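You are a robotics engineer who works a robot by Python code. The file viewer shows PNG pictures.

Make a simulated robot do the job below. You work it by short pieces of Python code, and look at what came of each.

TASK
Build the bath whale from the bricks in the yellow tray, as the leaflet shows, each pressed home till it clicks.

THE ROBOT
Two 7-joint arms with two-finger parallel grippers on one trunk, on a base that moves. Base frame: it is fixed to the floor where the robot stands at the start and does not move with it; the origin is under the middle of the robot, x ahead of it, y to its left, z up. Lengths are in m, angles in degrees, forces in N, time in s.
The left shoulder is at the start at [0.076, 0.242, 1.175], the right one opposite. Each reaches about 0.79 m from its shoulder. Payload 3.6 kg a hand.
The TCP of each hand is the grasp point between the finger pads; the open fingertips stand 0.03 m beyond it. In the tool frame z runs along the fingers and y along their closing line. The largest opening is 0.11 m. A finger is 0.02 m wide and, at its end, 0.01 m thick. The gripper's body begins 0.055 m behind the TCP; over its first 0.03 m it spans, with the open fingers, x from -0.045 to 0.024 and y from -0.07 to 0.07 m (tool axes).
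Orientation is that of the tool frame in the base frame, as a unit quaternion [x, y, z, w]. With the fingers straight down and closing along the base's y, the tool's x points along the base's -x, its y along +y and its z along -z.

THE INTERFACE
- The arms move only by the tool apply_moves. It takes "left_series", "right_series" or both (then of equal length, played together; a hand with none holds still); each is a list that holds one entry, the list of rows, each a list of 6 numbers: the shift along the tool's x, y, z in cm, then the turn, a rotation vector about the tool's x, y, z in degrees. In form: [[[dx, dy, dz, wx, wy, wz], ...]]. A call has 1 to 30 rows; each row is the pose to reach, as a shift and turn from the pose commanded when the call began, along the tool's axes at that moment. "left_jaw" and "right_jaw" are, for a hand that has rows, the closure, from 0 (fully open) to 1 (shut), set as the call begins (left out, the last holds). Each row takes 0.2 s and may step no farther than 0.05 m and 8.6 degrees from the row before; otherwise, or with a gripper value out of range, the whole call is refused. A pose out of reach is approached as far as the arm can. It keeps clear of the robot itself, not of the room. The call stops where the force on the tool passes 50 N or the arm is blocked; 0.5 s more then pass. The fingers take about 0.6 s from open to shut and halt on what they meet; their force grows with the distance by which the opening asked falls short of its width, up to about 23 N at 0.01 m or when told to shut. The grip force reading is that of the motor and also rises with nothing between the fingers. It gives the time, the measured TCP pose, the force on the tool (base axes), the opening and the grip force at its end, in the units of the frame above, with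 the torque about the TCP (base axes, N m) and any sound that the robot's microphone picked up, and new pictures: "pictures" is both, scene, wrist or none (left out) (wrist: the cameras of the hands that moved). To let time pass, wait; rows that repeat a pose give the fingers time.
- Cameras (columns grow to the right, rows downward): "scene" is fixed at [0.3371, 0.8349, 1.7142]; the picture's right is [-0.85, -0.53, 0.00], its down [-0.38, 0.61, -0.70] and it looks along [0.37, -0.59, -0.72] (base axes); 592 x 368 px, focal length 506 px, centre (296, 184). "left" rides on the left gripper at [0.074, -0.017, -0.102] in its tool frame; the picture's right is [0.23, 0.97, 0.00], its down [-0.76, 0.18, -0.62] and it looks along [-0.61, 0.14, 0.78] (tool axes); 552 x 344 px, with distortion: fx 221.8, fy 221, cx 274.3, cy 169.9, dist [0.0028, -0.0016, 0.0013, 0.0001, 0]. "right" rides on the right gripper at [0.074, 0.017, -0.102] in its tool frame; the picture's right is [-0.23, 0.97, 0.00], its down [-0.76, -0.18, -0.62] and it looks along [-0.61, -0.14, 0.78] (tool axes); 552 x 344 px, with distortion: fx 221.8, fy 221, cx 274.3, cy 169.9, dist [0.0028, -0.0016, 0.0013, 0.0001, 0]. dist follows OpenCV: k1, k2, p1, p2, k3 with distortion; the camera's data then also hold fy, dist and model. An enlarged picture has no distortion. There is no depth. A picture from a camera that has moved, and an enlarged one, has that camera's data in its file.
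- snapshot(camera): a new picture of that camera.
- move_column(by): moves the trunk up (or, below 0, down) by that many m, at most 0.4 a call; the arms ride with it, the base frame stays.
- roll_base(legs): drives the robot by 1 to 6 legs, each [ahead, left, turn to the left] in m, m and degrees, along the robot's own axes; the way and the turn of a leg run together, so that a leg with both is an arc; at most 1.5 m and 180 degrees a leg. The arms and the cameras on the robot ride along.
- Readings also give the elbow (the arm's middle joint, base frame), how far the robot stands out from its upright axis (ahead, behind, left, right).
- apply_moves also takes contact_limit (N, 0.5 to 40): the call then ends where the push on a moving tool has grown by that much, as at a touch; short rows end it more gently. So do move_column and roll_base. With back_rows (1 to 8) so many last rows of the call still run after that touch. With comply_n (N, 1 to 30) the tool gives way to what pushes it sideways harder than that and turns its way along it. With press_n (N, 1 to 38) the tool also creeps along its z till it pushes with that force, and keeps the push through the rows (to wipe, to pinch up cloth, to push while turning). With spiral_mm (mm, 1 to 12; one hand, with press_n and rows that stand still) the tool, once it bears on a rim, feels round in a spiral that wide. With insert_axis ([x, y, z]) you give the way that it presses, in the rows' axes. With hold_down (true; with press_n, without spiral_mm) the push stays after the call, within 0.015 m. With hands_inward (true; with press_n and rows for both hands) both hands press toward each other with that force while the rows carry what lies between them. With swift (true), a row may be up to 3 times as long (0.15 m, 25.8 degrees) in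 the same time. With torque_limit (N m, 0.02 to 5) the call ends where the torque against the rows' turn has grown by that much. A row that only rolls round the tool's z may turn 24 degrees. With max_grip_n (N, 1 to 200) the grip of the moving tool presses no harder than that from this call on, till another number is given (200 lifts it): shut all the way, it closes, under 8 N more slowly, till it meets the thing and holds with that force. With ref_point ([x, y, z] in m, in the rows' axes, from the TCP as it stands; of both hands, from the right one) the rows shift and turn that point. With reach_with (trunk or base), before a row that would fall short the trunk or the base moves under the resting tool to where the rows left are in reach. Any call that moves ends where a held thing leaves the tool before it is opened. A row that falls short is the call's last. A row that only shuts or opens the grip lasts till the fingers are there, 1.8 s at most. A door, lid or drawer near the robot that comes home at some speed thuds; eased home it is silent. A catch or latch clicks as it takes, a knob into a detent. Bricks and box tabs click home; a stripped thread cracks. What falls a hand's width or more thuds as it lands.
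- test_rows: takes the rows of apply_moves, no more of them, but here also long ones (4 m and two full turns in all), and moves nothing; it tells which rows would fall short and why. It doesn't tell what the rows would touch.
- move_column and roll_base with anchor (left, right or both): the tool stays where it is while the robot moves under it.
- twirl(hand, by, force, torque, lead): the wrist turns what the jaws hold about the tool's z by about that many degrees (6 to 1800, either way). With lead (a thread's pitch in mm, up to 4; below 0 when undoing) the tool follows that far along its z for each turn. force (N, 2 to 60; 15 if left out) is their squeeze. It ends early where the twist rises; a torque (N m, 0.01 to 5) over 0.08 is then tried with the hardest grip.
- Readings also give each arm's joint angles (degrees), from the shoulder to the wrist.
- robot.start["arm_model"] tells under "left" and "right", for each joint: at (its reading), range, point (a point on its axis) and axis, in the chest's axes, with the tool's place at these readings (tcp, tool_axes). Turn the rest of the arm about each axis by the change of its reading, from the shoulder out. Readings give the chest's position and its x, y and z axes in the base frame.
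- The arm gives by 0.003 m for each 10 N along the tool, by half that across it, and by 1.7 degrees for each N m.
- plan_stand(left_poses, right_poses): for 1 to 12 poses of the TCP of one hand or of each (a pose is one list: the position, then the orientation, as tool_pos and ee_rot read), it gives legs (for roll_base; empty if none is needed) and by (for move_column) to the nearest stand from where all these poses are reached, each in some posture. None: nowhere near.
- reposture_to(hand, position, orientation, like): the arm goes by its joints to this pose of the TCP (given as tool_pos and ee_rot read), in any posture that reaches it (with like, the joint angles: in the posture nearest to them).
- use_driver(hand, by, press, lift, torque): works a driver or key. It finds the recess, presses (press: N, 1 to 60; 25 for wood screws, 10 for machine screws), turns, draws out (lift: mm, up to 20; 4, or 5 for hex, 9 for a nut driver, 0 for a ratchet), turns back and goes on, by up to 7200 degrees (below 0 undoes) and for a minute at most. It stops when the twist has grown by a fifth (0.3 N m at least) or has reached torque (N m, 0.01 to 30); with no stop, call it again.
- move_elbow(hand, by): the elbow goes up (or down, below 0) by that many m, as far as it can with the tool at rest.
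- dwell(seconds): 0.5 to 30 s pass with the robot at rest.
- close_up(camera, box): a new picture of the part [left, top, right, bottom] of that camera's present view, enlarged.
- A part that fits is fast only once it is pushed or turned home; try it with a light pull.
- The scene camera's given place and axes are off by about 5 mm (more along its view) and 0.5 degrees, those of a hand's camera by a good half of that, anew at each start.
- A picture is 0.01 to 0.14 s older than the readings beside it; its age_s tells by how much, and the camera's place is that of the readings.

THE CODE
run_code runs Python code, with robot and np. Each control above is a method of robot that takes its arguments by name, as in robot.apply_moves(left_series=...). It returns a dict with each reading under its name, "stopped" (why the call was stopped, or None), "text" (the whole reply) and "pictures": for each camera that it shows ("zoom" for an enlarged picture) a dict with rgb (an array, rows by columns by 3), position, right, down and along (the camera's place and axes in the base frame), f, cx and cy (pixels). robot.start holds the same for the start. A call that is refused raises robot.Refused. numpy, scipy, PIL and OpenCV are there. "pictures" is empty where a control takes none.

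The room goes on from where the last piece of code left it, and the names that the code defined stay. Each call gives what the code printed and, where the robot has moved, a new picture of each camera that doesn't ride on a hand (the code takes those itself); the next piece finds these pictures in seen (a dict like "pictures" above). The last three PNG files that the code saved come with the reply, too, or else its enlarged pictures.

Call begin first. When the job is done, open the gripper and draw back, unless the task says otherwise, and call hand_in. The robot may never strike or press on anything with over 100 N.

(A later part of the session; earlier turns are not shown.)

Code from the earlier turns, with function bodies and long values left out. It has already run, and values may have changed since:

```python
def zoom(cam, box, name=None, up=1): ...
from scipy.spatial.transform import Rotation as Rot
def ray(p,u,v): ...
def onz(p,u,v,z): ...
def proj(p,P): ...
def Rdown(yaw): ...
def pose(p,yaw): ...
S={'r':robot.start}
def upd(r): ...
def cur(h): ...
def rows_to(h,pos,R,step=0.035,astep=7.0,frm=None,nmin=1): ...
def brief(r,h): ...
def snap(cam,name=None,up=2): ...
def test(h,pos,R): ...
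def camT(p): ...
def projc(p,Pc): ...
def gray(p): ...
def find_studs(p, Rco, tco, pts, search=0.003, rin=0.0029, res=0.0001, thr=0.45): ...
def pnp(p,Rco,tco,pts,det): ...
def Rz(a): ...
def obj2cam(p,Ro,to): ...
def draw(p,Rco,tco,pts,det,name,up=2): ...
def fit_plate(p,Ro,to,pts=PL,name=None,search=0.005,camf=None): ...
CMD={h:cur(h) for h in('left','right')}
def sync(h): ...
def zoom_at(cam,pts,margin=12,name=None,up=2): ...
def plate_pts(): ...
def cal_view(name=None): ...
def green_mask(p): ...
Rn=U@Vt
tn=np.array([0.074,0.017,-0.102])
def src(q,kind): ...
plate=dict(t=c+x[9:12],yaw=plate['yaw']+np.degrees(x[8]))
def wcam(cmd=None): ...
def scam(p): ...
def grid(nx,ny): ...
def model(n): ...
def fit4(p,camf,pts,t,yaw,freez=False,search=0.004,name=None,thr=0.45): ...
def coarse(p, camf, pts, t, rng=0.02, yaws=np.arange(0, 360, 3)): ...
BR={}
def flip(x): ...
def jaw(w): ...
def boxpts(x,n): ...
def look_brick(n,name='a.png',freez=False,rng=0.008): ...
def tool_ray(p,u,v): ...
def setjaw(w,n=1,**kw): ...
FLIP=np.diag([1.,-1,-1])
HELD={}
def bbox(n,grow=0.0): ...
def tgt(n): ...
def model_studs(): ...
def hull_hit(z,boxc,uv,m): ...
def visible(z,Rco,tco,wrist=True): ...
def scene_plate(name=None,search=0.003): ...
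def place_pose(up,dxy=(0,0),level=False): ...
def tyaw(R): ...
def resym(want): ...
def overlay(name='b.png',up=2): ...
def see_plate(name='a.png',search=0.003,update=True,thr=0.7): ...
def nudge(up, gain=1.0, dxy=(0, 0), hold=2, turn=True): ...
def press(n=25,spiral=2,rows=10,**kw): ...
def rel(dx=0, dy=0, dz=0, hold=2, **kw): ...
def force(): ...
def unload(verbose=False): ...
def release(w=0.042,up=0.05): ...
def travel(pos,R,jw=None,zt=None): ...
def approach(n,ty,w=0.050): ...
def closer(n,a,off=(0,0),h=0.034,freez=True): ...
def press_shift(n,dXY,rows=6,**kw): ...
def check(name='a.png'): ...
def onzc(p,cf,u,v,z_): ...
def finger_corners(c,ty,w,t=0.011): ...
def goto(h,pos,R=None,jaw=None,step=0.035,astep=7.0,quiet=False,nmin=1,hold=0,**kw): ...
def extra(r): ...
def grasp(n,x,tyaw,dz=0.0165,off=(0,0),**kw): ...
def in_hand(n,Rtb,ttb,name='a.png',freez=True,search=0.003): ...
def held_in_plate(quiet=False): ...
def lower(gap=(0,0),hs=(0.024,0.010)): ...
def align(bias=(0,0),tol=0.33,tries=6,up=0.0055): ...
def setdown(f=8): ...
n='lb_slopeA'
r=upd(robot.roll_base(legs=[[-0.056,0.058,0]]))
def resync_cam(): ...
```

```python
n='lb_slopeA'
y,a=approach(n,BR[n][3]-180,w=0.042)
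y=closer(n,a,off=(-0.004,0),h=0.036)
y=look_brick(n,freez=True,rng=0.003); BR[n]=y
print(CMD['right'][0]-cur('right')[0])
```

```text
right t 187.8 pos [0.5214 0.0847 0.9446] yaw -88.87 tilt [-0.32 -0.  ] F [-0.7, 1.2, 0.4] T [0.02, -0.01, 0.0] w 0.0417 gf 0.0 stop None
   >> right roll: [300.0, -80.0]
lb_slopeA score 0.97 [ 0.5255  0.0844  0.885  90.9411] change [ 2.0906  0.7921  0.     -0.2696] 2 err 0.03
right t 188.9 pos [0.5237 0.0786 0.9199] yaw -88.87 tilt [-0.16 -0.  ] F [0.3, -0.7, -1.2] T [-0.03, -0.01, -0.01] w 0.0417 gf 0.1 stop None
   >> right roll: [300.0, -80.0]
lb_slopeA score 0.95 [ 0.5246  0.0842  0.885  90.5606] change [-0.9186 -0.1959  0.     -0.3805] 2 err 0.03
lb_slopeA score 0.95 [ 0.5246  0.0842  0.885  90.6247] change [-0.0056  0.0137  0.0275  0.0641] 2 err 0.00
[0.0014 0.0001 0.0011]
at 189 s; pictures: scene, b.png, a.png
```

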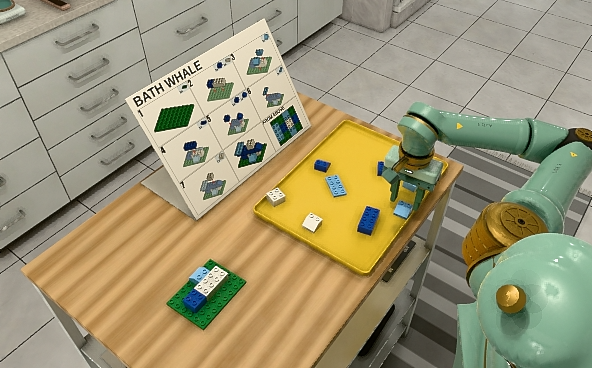

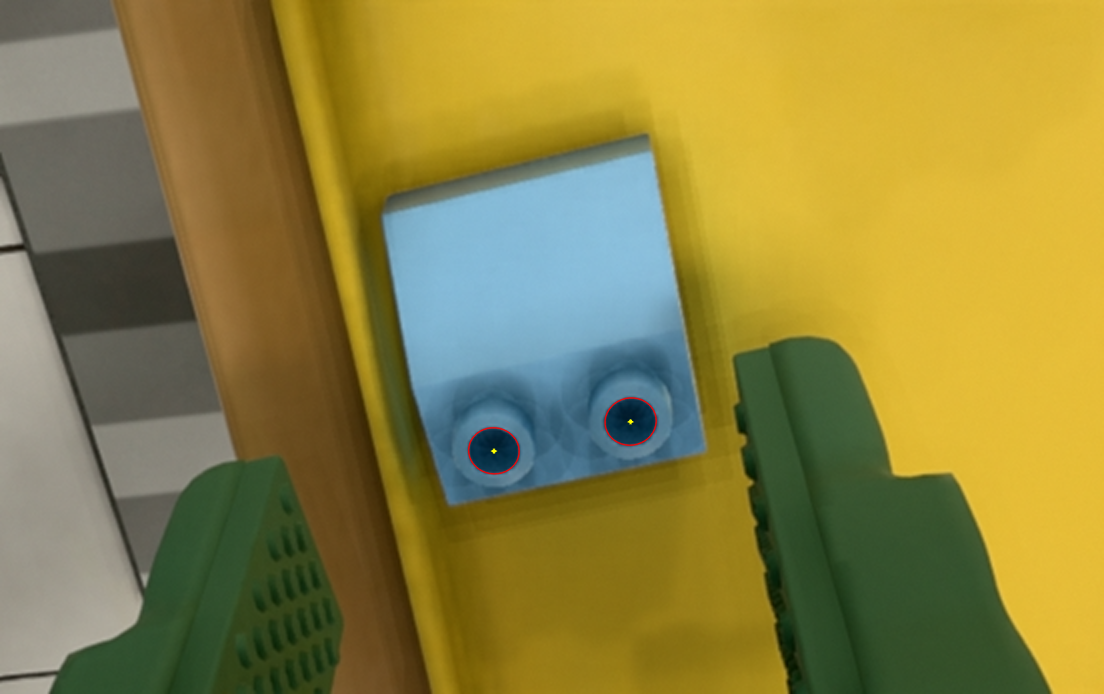

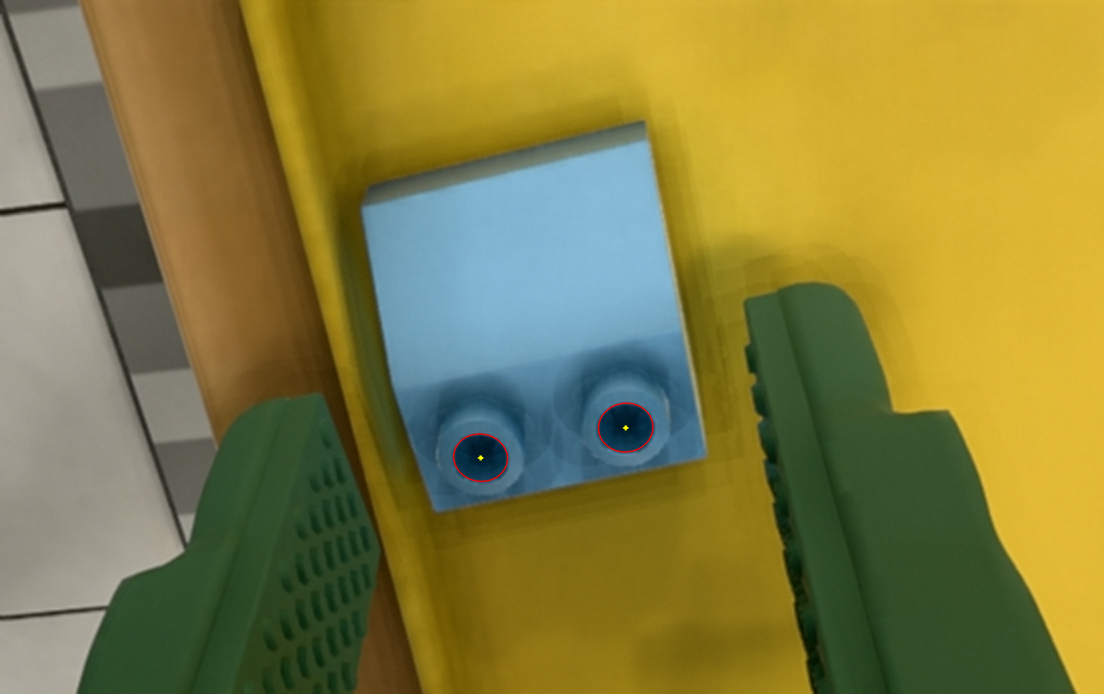

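```python
def shift_in(n,y,ty,d,off=(0,0),dz=0.0235):
    grasp(n,y,ty,off=off,dz=dz)
    in_hand(n,HELD['R'],HELD['t'],name=None)
    p0=CMD['right'][0].copy()
    goto('right',p0+[0,0,0.005],step=0.005,quiet=True)
    goto('right',p0+[d[0],d[1],0.005],step=0.006,quiet=True)
    goto('right',p0+[d[0],d[1],-0.0005],step=0.002,contact_limit=3,hold=1)
    setjaw(0.042)
    BR[n][:2]+=d; HELD['n']=None
    y=look_brick(n,freez=True,rng=0.004,name='a.png'); BR[n]=y; return y
y=shift_in(n,y,y[3]+a,np.array([0.025,-0.005]),off=(-0.005,0))
```

```text
right t 190.1 pos [0.5233 0.0786 0.9078] yaw -89.35 tilt [-0.24 -0.08] F [0.2, -0.7, 0.8] T [-0.02, 0.03, 0.0] w 0.0417 gf 0.0 stop None
   >> right roll: [300.0, -80.0]
right t 190.7 pos [0.5233 0.0763 0.9102] yaw -89.35 tilt [-0.08 -0.41] F [-0.1, 0.3, -0.1] T [-0.01, 0.01, -0.01] w 0.0303 gf 22.2 stop None
   >> right roll: [300.0, -80.0]
in hand lb_slopeA [ 6.2551  0.2083 24.236 ] yaw 0.07 2 err 0.00
right t 193.8 pos [0.5494 0.0715 0.9076] yaw -89.35 tilt [-0.08 -0.24] F [-0.4, -0.1, 0.2] T [0.02, 0.02, 0.06] w 0.0303 gf 23.3 stop None
   >> right roll: [300.0, -80.0]
right t 194.4 pos [0.549  0.0717 0.9077] yaw -89.35 tilt [-0.4  -0.08] F [0.7, -0.5, 0.0] T [-0.02, 0.0, -0.01] w 0.0415 gf 0.1 stop None
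   >> right roll: [300.0, -80.0]
lb_slopeA score 0.94 [ 0.5499  0.079   0.8841 90.2853] change [ 0.3292 -0.2161 -0.9724 -0.3394] 2 err 0.00
at 194 s; pictures: scene, a.png
```

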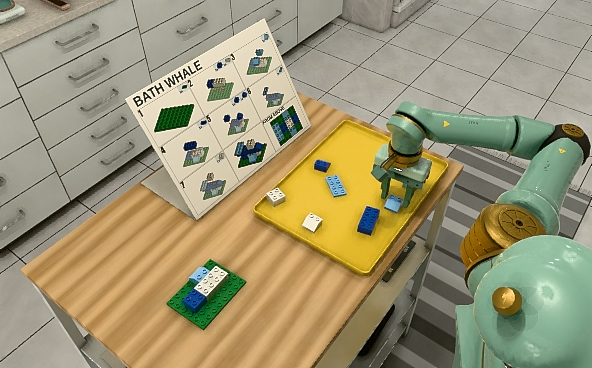

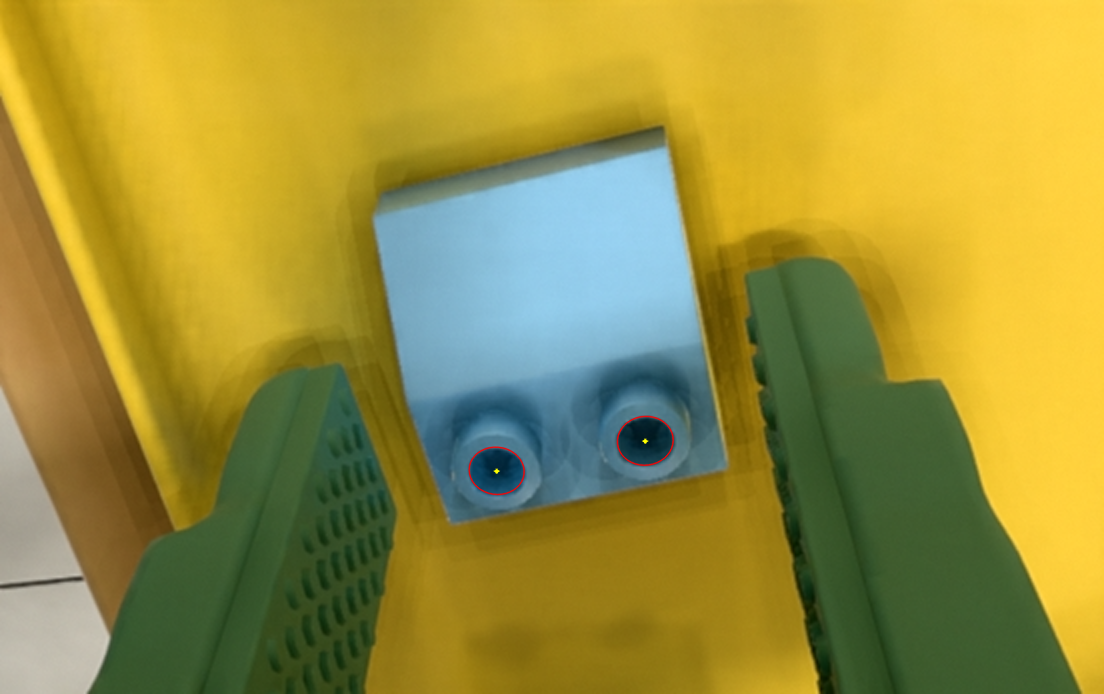

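```python
grasp(n,y,y[3]+a,off=(-0.003,0),dz=0.0165)
in_hand(n,HELD['R'],HELD['t'],name=None)
goto('right',CMD['right'][0]+[0,0,0.04],step=0.012,hold=1,quiet=True)
in_hand(n,HELD['R'],HELD['t'],name=None)
xs=scene_plate(search=0.004)
plate.update(t=np.array([xs[0],xs[1],0.869]),yaw=xs[3])
p,R=place_pose(0.035,dxy=(0,-0.003),level=True); print(p,tyaw(R))
travel(p,R)
in_hand(n,HELD['R'],HELD['t'],name=None)
see_plate(search=0.005); held_in_plate(); overlay()
```

```text
right t 195.2 pos [0.5495 0.0727 0.9017] yaw -89.84 tilt [0. 0.] F [-0.6, -0.2, -0.5] T [-0.02, 0.0, 0.0] w 0.0415 gf 0.1 stop None
   >> right roll: [300.0, -80.0]
right t 196.1 pos [0.5493 0.0731 0.9022] yaw -89.76 tilt [ 0.16 -0.32] F [0.7, -0.5, 0.9] T [-0.02, -0.02, -0.01] w 0.0305 gf 23.8 stop None
   >> right roll: [300.0, -80.0]
in hand lb_slopeA [ 4.6536  0.2791 16.4393] yaw 0.00 2 err 0.00
in hand lb_slopeA [ 4.5995  0.1962 16.4093] yaw 0.41 2 err 0.00
scene plate [  0.7652   0.4786   0.8713 -92.949 ] 38 of 38 err 0.28
[0.734  0.4639 0.9396] -3.3553423968988327
right t 203.8 pos [0.7356 0.4632 0.9407] yaw -3.55 tilt [-0.12 -0.11] F [-0.2, 1.1, 0.6] T [-0.03, -0.02, -0.02] w 0.0305 gf 22.8 stop None
   >> right roll: [330.0, -30.0]
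in hand lb_slopeA [ 3.8348 -0.0018 17.5431] yaw 0.36 2 err 0.00
plate [  0.7642   0.4781   0.8677 -92.9066] 10 of 12 err 0.27 0.37
   held vs target (mm) [-0.3463 -1.2608 35.1276] turn -0.09 F [-0.2, 1.1, 0.6]
at 204 s; pictures: scene, a.png, b.png
```

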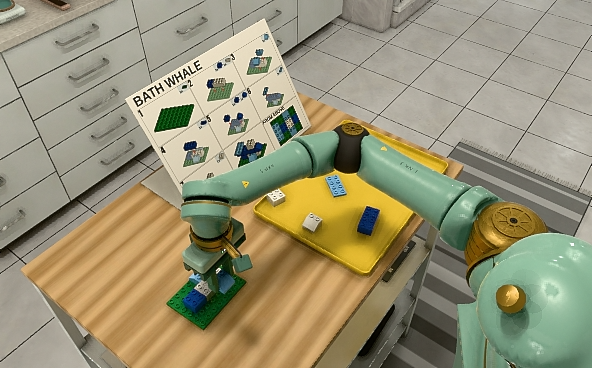

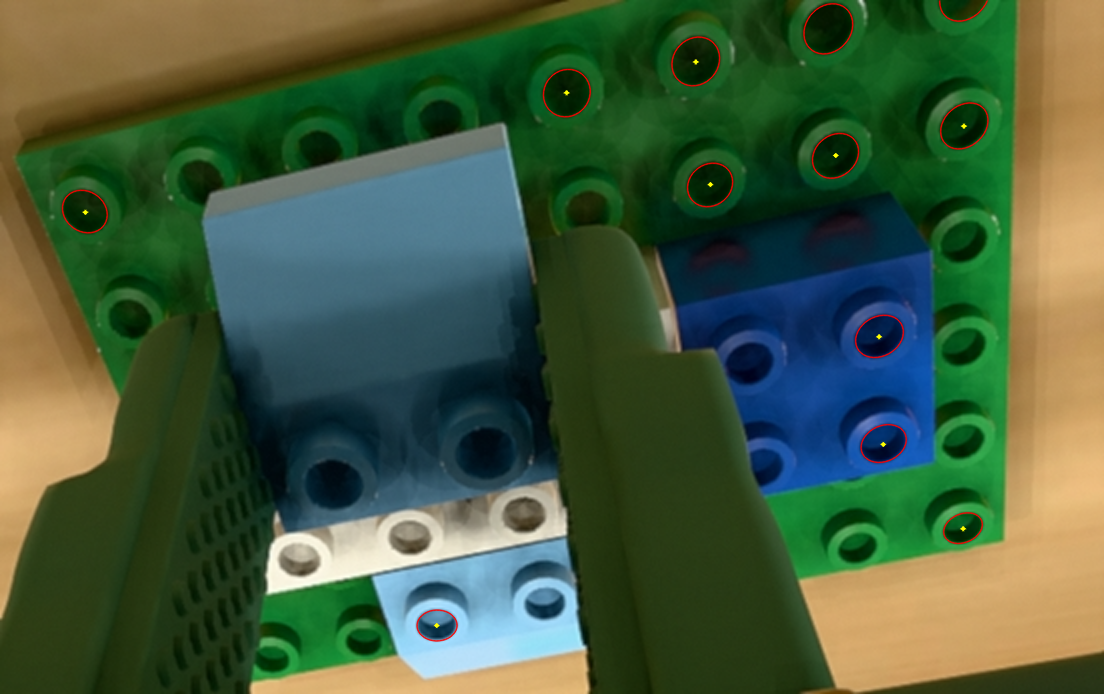

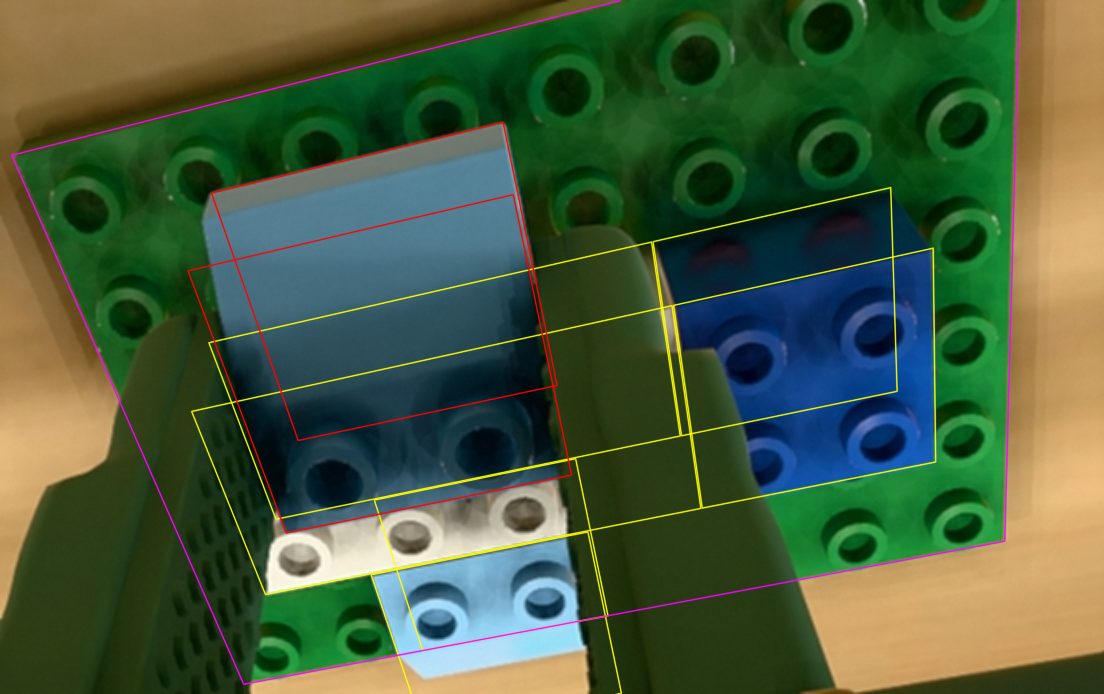

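```python
HELD['t']=np.array([0.0046,0.00022,0.01643]); HELD['R']=FLIP@Rz(0.1)
lower((0,-0.0025))
align((0,0.0001))
e,a_=setdown()
```

```text
plate [  0.7648   0.4775   0.8685 -93.0891] 12 of 13 err 0.21 0.42
   held vs target (mm) [-0.4456 -3.0337 23.2427] turn 0.18 F [0.2, -0.4, 0.1]
plate [  0.7648   0.4781   0.8686 -93.2649] 9 of 12 err 0.20 0.37
   held vs target (mm) [ 0.6754 -2.4786  9.849 ] turn 0.18 F [0.5, -0.8, -0.1]
plate [  0.7647   0.4778   0.8687 -92.9324] 10 of 13 err 0.27 0.60
   held vs target (mm) [-0.369  -0.1165  5.4386] turn -0.33 F [-0.1, 1.1, 1.1]
plate [  0.7648   0.4779   0.8677 -92.9499] 12 of 14 err 0.34 0.74
   held vs target (mm) [-0.0505 -0.0271  6.5221] turn 0.02 F [-0.5, 0.3, 0.1]
right t 208.4 pos [0.7384 0.4611 0.9064] yaw -3.09 tilt [0. 0.] F [-0.9, -1.3, 9.2] T [-0.03, 0.06, -0.01] w 0.0305 gf 22.8 stop None
   >> right roll: [330.0, -40.0]
plate [  0.7664   0.476    0.8686 -92.7896] 9 of 14 err 0.18 0.42
   held vs target (mm) [0.0283 0.1752 2.1705] turn -0.14 F [-0.9, -1.3, 9.2]
at 208 s; pictures: scene, a.png
```

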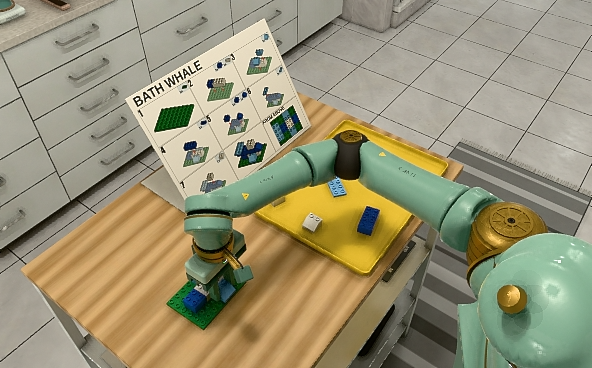

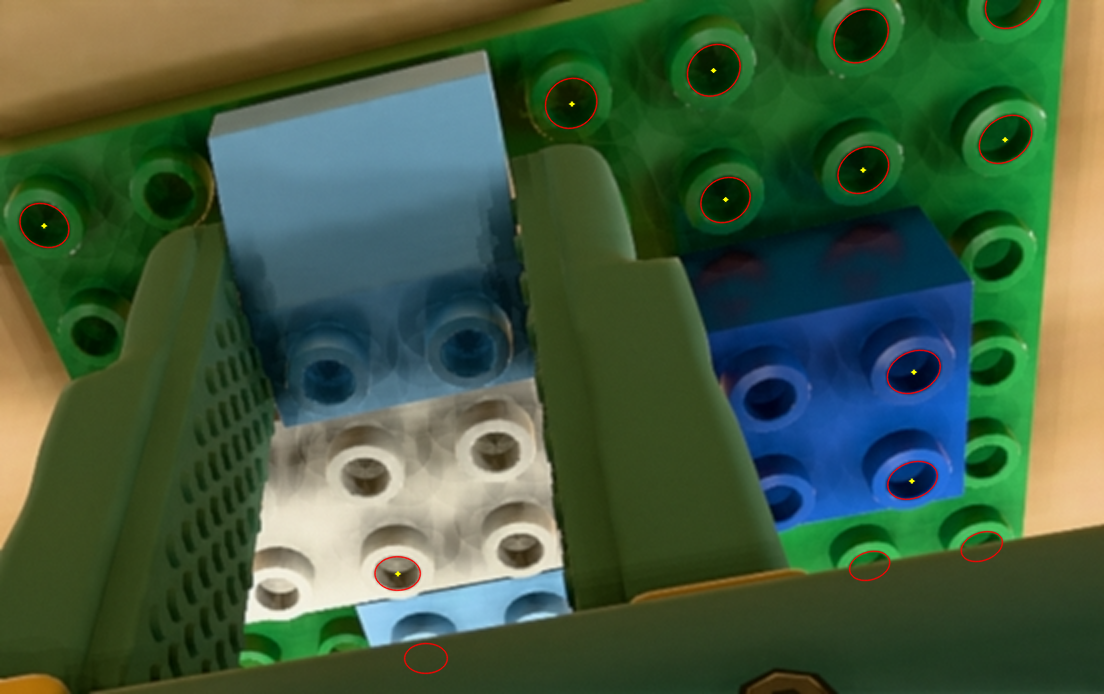

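```python
r=press(24,0,rows=8); see_plate(name=None); held_in_plate()
if 'click' in r['text']:
    release(); see_plate(name='c.png')
    n='db24'; print(BR[n])
    y,a=approach(n,BR[n][3]-180)
    y=closer(n,a)
```

```text
right t 210.2 pos [0.7372 0.4621 0.9034] yaw -3.09 tilt [0.12 0.23] F [0.9, -3.3, 24.0] T [-0.13, 0.05, 0.02] w 0.0305 gf 23.1 stop None
   >> right roll: [330.0, -40.0] | heard: click
plate [  0.7652   0.477    0.8683 -92.77  ] 10 of 13 err 0.18 0.52
   held vs target (mm) [ 0.0262  0.1451 -0.55  ] turn -0.16 F [0.9, -3.3, 24.0]
unloaded [-0.5  0.9  1.6]
right t 212.9 pos [0.7373 0.4624 0.9018] yaw -2.98 tilt [0.12 0.23] F [-0.5, 0.5, -0.1] T [-0.02, 0.01, 0.05] w 0.0415 gf 0.1 stop None
   >> right roll: [330.0, -40.0]
right t 214.3 pos [0.7362 0.463  0.9508] yaw -2.98 tilt [0.23 0.11] F [0.7, -0.6, -0.6] T [0.0, 0.03, 0.01] w 0.0415 gf 0.1 stop None
   >> right roll: [330.0, -30.0]
plate [  0.7657   0.4771   0.8711 -92.7887] 20 of 23 err 0.24 0.56
[ 0.5753  0.1515  0.8845 98.8623]
right t 219.4 pos [0.5743 0.1517 0.9417] yaw -81.24 tilt [ 0.09 -0.07] F [-0.2, 0.6, 0.2] T [-0.03, 0.0, 0.02] w 0.0498 gf 0.1 stop None
   >> right roll: [290.0, -90.0]
db24 score 0.92 [ 0.5773  0.1508  0.8845 98.9737] change [ 1.9994 -0.6844  0.      0.1114] 8 err 1.28
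right t 220.3 pos [0.5745 0.1487 0.9165] yaw -81.24 tilt [ 0.09 -0.07] F [-0.1, -1.4, 0.6] T [-0.02, 0.0, -0.01] w 0.0498 gf 0.0 stop None
   >> right roll: [290.0, -90.0]
db24 score 0.93 [ 0.5765  0.1514  0.8859 99.0472] change [-0.8347  0.6546  1.359   0.0736] 8 err 0.31
at 220 s; pictures: scene, c.png, b.png, a.png
```

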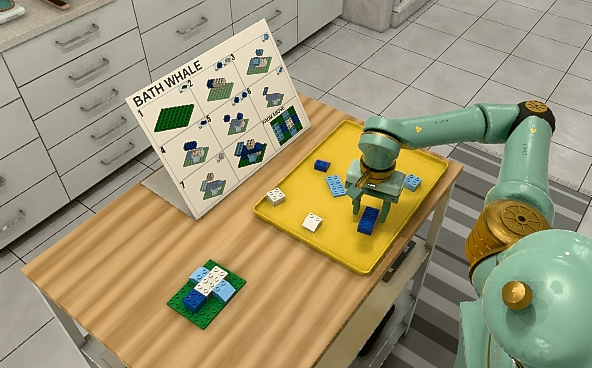

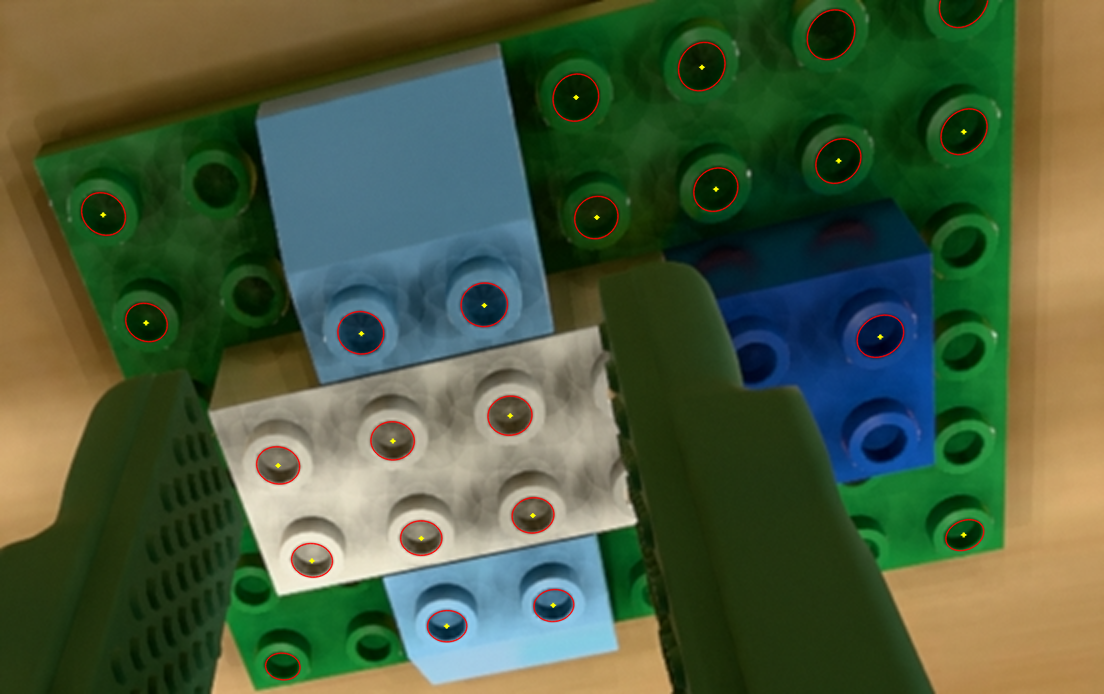

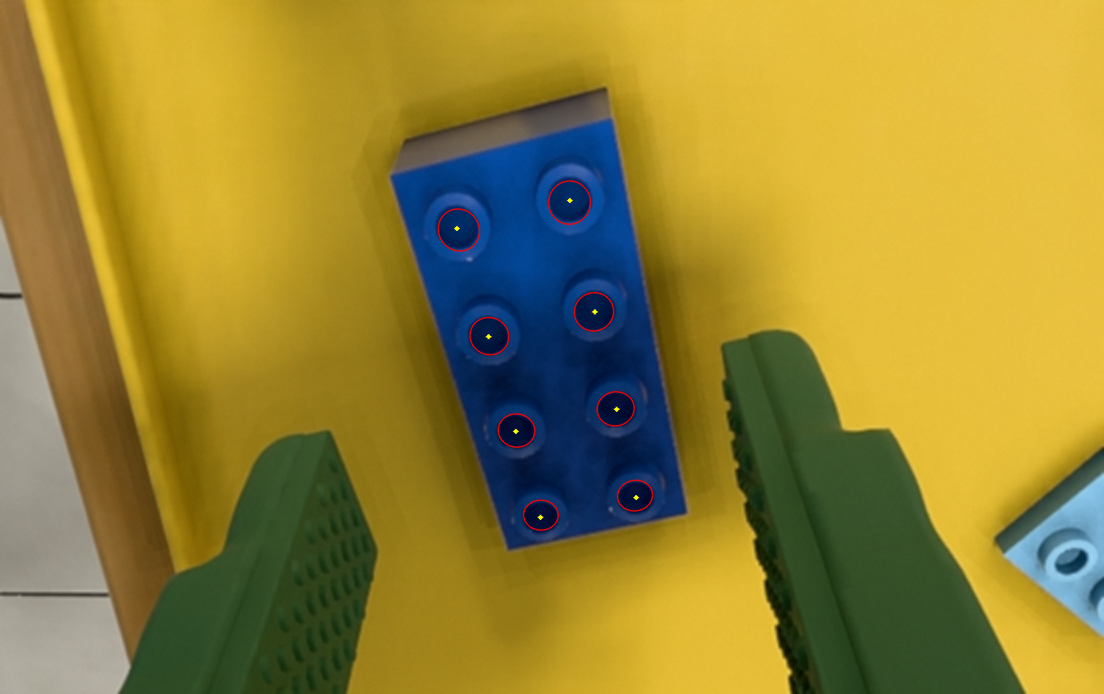

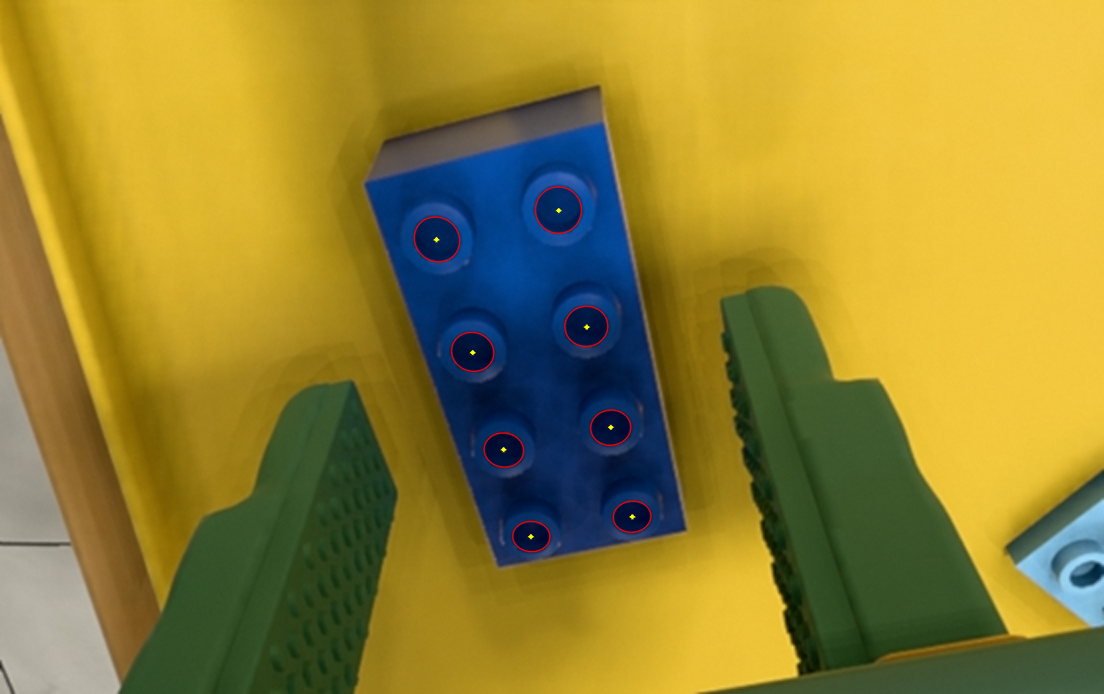

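```python
grasp(n,y,y[3]+a,dz=0.0172)
in_hand(n,HELD['R'],HELD['t'],name=None)
goto('right',CMD['right'][0]+[0,0,0.04],step=0.012,hold=1,quiet=True)
in_hand(n,HELD['R'],HELD['t'],name=None)
xs=scene_plate(search=0.004)
plate.update(t=np.array([xs[0],xs[1],0.869]),yaw=xs[3])
resym(-93)
p,R=place_pose(0.03,level=True); print(p,tyaw(R))
travel(p,R)
keep=(HELD['R'].copy(),HELD['t'].copy())
in_hand(n,HELD['R'],HELD['t'],name=None)
see_plate(search=0.005); held_in_plate(); overlay()
```

```text
right t 221.6 pos [0.5741 0.1502 0.9021] yaw -81.24 tilt [ 0.09 -0.07] F [-0.1, 0.8, -0.9] T [-0.03, -0.05, 0.02] w 0.0498 gf 0.0 stop None
   >> right roll: [290.0, -90.0]
right t 222.4 pos [0.5753 0.1493 0.902 ] yaw -81.24 tilt [0.06 0.25] F [-1.0, -0.5, -0.2] T [-0.02, -0.02, 0.03] w 0.0304 gf 23.2 stop None
   >> right roll: [290.0, -90.0]
in hand db24 [ 2.4325  0.2736 16.4539] yaw 0.14 8 err 0.43
   6dof [ 2.6221  0.3274 16.0995] [ 0.1232 -0.3793 -0.2363] err 0.32
in hand db24 [ 2.4235  0.2763 16.4671] yaw 0.16 8 err 0.51
   6dof [ 2.6109  0.3294 16.115 ] [ 0.126  -0.3848 -0.071 ] err 0.34
scene plate [  0.7655   0.4784   0.8711 -92.8098] 33 of 34 err 0.29
resym (np.float64(0.028619980897616415), 180)
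[0.7651 0.476  0.9539] -92.97138001910238
right t 229.1 pos [0.7642 0.4753 0.9516] yaw -93.24 tilt [0.08 0.08] F [0.2, 0.3, -0.2] T [0.02, -0.01, -0.03] w 0.0304 gf 23.0 stop None
   >> right roll: [250.0, -120.0]
in hand db24 [ 2.576   0.267  16.3146] yaw -179.90 8 err 0.27
   6dof [ 2.5078  0.247  16.4414] [-179.904    -0.1348   -0.2425] err 0.22
plate [  0.7672   0.4787   0.8704 -92.5685] 13 of 16 err 0.33 0.79
   held vs target (mm) [ 0.2282 -1.6844 28.7631] turn -0.30 F [0.2, 0.3, -0.2]
at 229 s; pictures: scene, a.png, b.png
```

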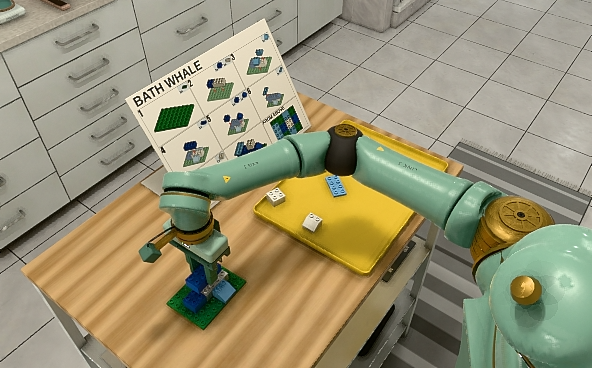

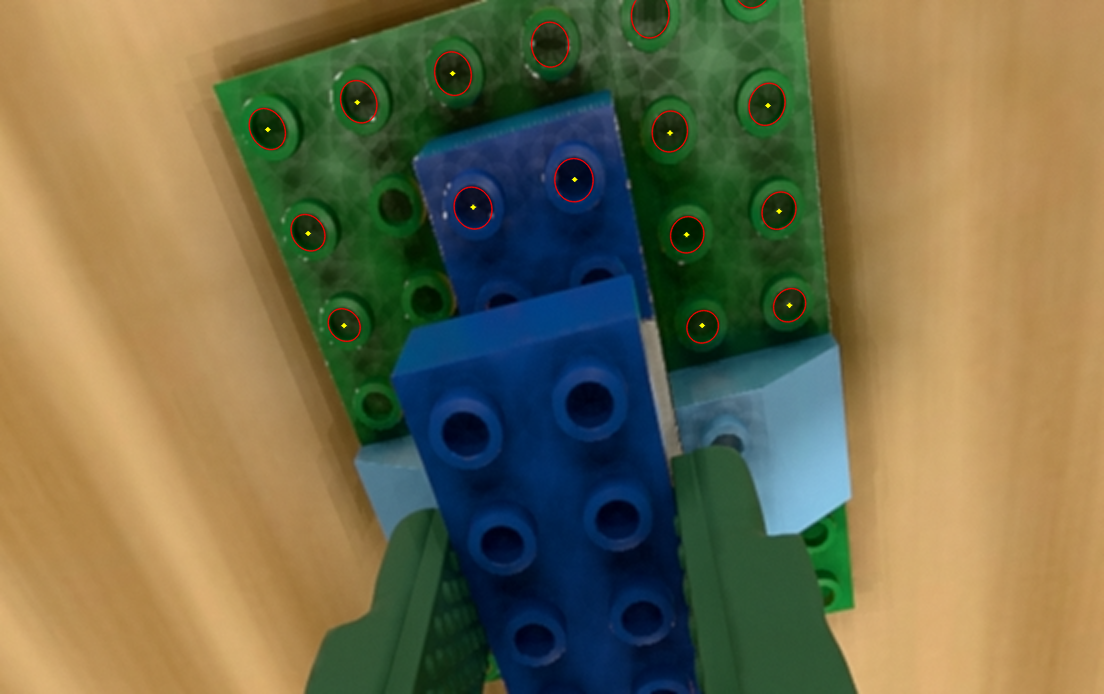

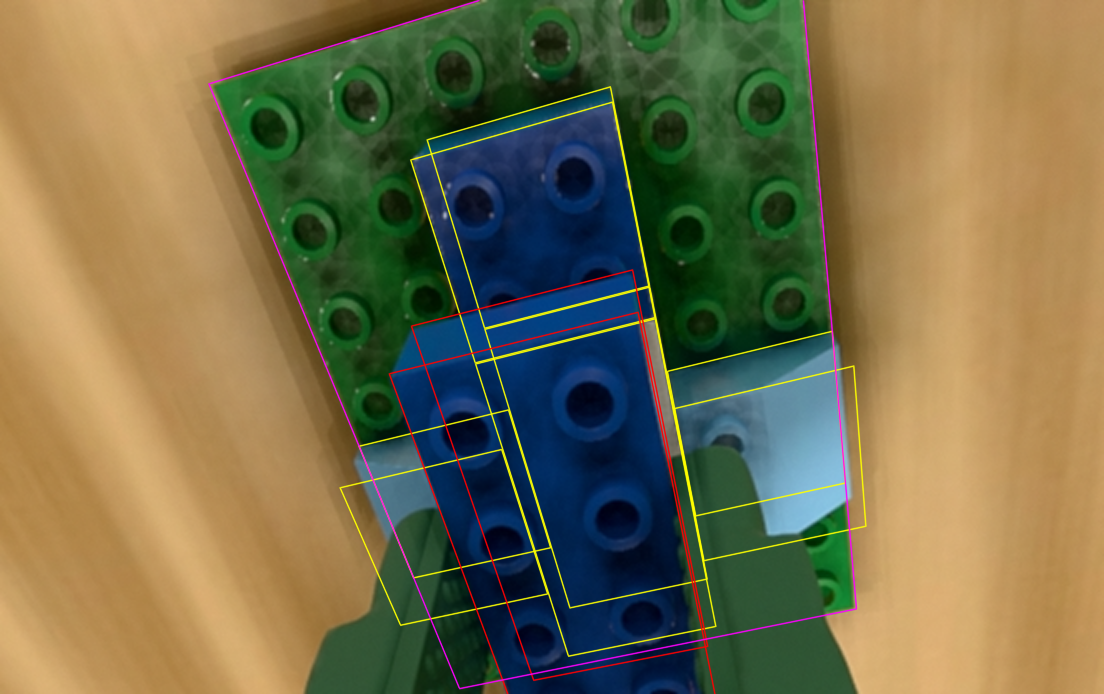

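```python
HELD['t']=np.array([0.0025,0.00027,0.0164]); HELD['R']=FLIP@Rz(180.1)
lower((0,0),hs=(0.011,))
align((0,0))
e,a_=setdown()
```

```text
plate [  0.7666   0.4781   0.8709 -92.7341] 14 of 17 err 0.40 0.78
   held vs target (mm) [-0.5868  0.5702 10.5002] turn 0.17 F [-0.7, 0.1, -0.3]
plate [  0.7664   0.4779   0.8705 -92.8577] 14 of 17 err 0.43 1.07
   held vs target (mm) [-0.2673  0.2095  5.9299] turn 0.12 F [0.9, -0.5, 0.0]
right t 232.1 pos [0.7663 0.4753 0.9266] yaw -92.75 tilt [0.41 0.07] F [0.7, -0.5, 7.6] T [-0.09, 0.01, 0.03] w 0.0304 gf 22.9 stop None
   >> right roll: [240.0, -120.0]
plate [  0.7666   0.4779   0.8692 -92.643 ] 14 of 17 err 0.33 1.02
   held vs target (mm) [0.1314 0.1394 2.5731] turn -0.09 F [0.7, -0.5, 7.6]
at 232 s; pictures: scene, a.png
```

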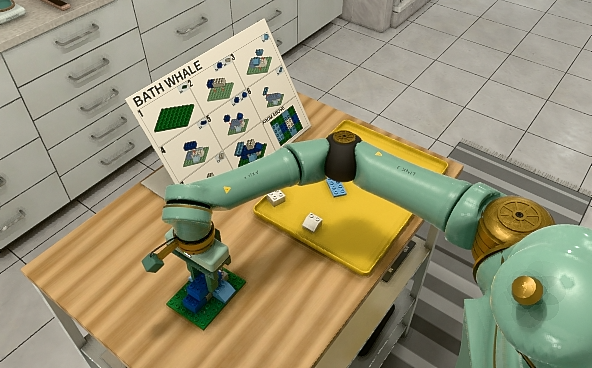

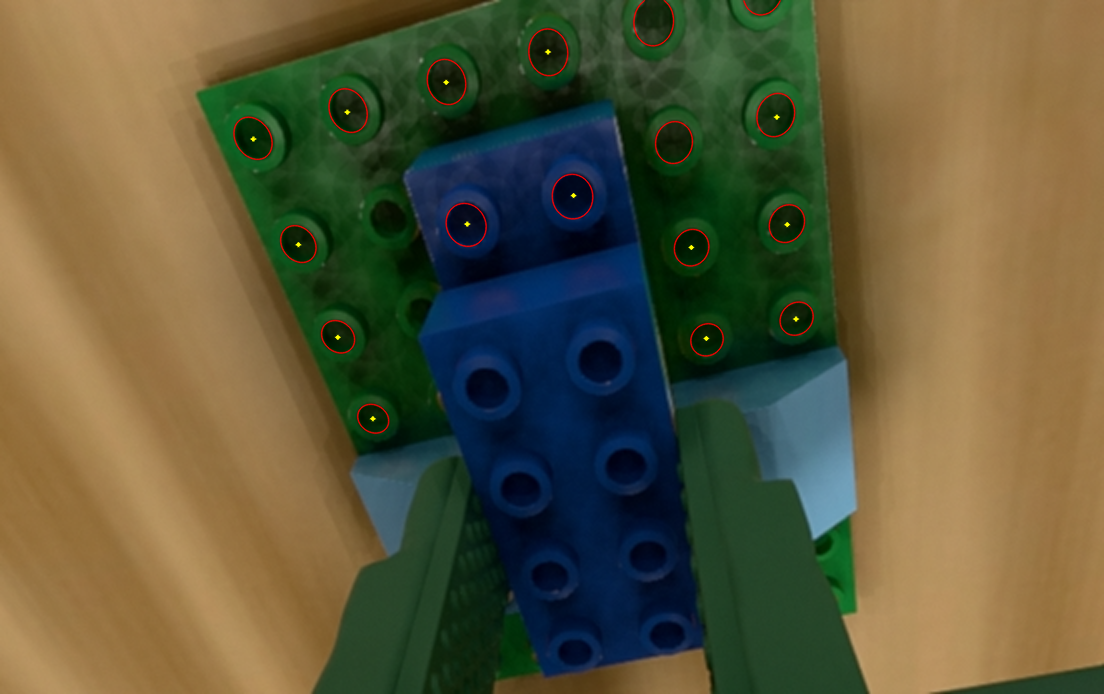

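```python
r=press(28,0,rows=8); check()
```

```text
right t 233.9 pos [0.7665 0.4753 0.9228] yaw -92.59 tilt [0.58 0.39] F [0.8, -4.9, 26.9] T [-0.08, 0.03, 0.08] w 0.0304 gf 23.0 stop None
   >> right roll: [240.0, -120.0] | heard: click
in hand db24 [ 2.8758  0.3868 15.5042] yaw -180.01 8 err 0.41
   6dof [ 2.631   0.317  15.9609] [-179.9868   -0.5333   -0.514 ] err 0.21
plate [  0.7666   0.4777   0.8688 -92.6272] 13 of 17 err 0.42 1.67
   held vs target (mm) [-0.4737  0.3961  0.1011] turn -0.22 F [0.8, -4.9, 26.9]
at 234 s; pictures: scene, a.png
```

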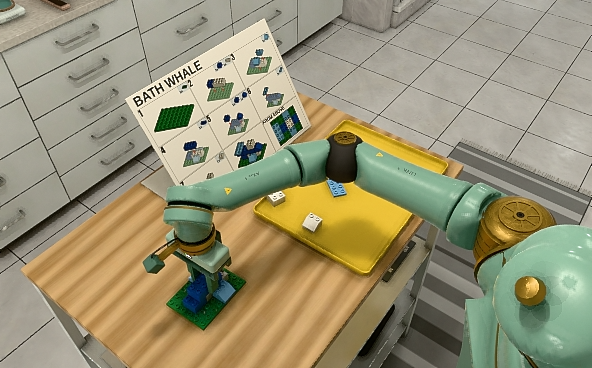

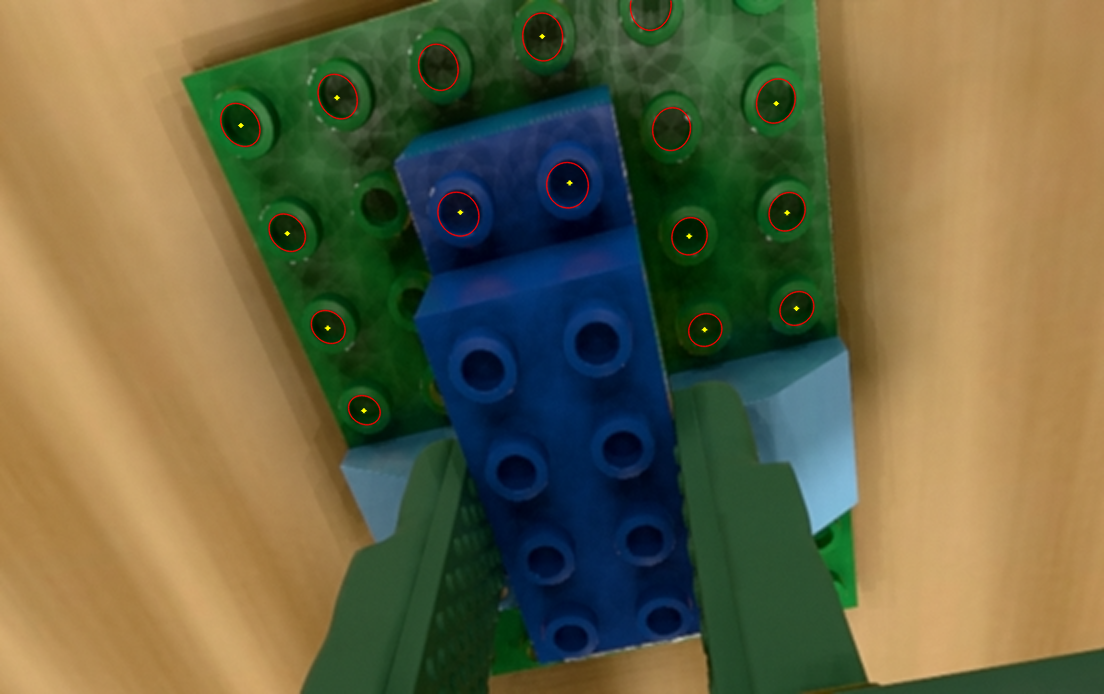

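```python
release(); see_plate(name='c.png')
n='db_slope'; BR[n][3]-=360; print(BR[n])
y,a=approach(n,BR[n][3],w=0.044)
y=closer(n,a,off=(-0.005,0))
y=look_brick(n,freez=True,rng=0.003); BR[n]=y
print(CMD['right'][0]-cur('right')[0])
```

```text
unloaded [-0.6 -0.4  3.7]
right t 236.7 pos [0.7657 0.4748 0.9221] yaw -92.75 tilt [ 0.32 -0.01] F [-1.0, 0.8, -0.6] T [0.03, -0.01, 0.0] w 0.0417 gf 0.1 stop None
   >> right roll: [240.0, -120.0]
right t 238.0 pos [0.7659 0.4762 0.9693] yaw -92.75 tilt [ 0.32 -0.01] F [0.0, 0.1, -0.3] T [0.0, -0.01, -0.01] w 0.0417 gf 0.0 stop None
   >> right roll: [250.0, -120.0]
plate [  0.7668   0.4783   0.8712 -92.6168] 22 of 27 err 0.52 1.09
[  0.7499   0.0489   0.885  -82.0994]
right t 244.1 pos [0.7484 0.05   0.9433] yaw -82.46 tilt [-0.08 -0.09] F [0.8, 0.1, -0.4] T [0.01, 0.0, 0.0] w 0.0436 gf 0.1 stop None
   >> right roll: [290.0, -50.0]
db_slope score 0.95 [  0.7515   0.0469   0.885  -81.4908] change [ 1.5178 -1.9998  0.      0.6085] 2 err 0.60
right t 244.9 pos [0.7492 0.0506 0.9163] yaw -81.56 tilt [-0.09  0.07] F [-0.6, -0.7, -0.2] T [0.0, -0.01, 0.0] w 0.0436 gf 0.1 stop None
   >> right roll: [280.0, -50.0]
db_slope score 0.95 [  0.7512   0.0463   0.885  -81.7055] change [-0.2543 -0.5545  0.     -0.2147] 2 err 0.62
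db_slope score 0.95 [  0.7513   0.0474   0.8871 -81.8531] change [ 0.1211  1.0952  2.1189 -0.1476] 2 err 0.00
[ 0.0013 -0.0004  0.0027]
at 245 s; pictures: scene, c.png, b.png, a.png
```

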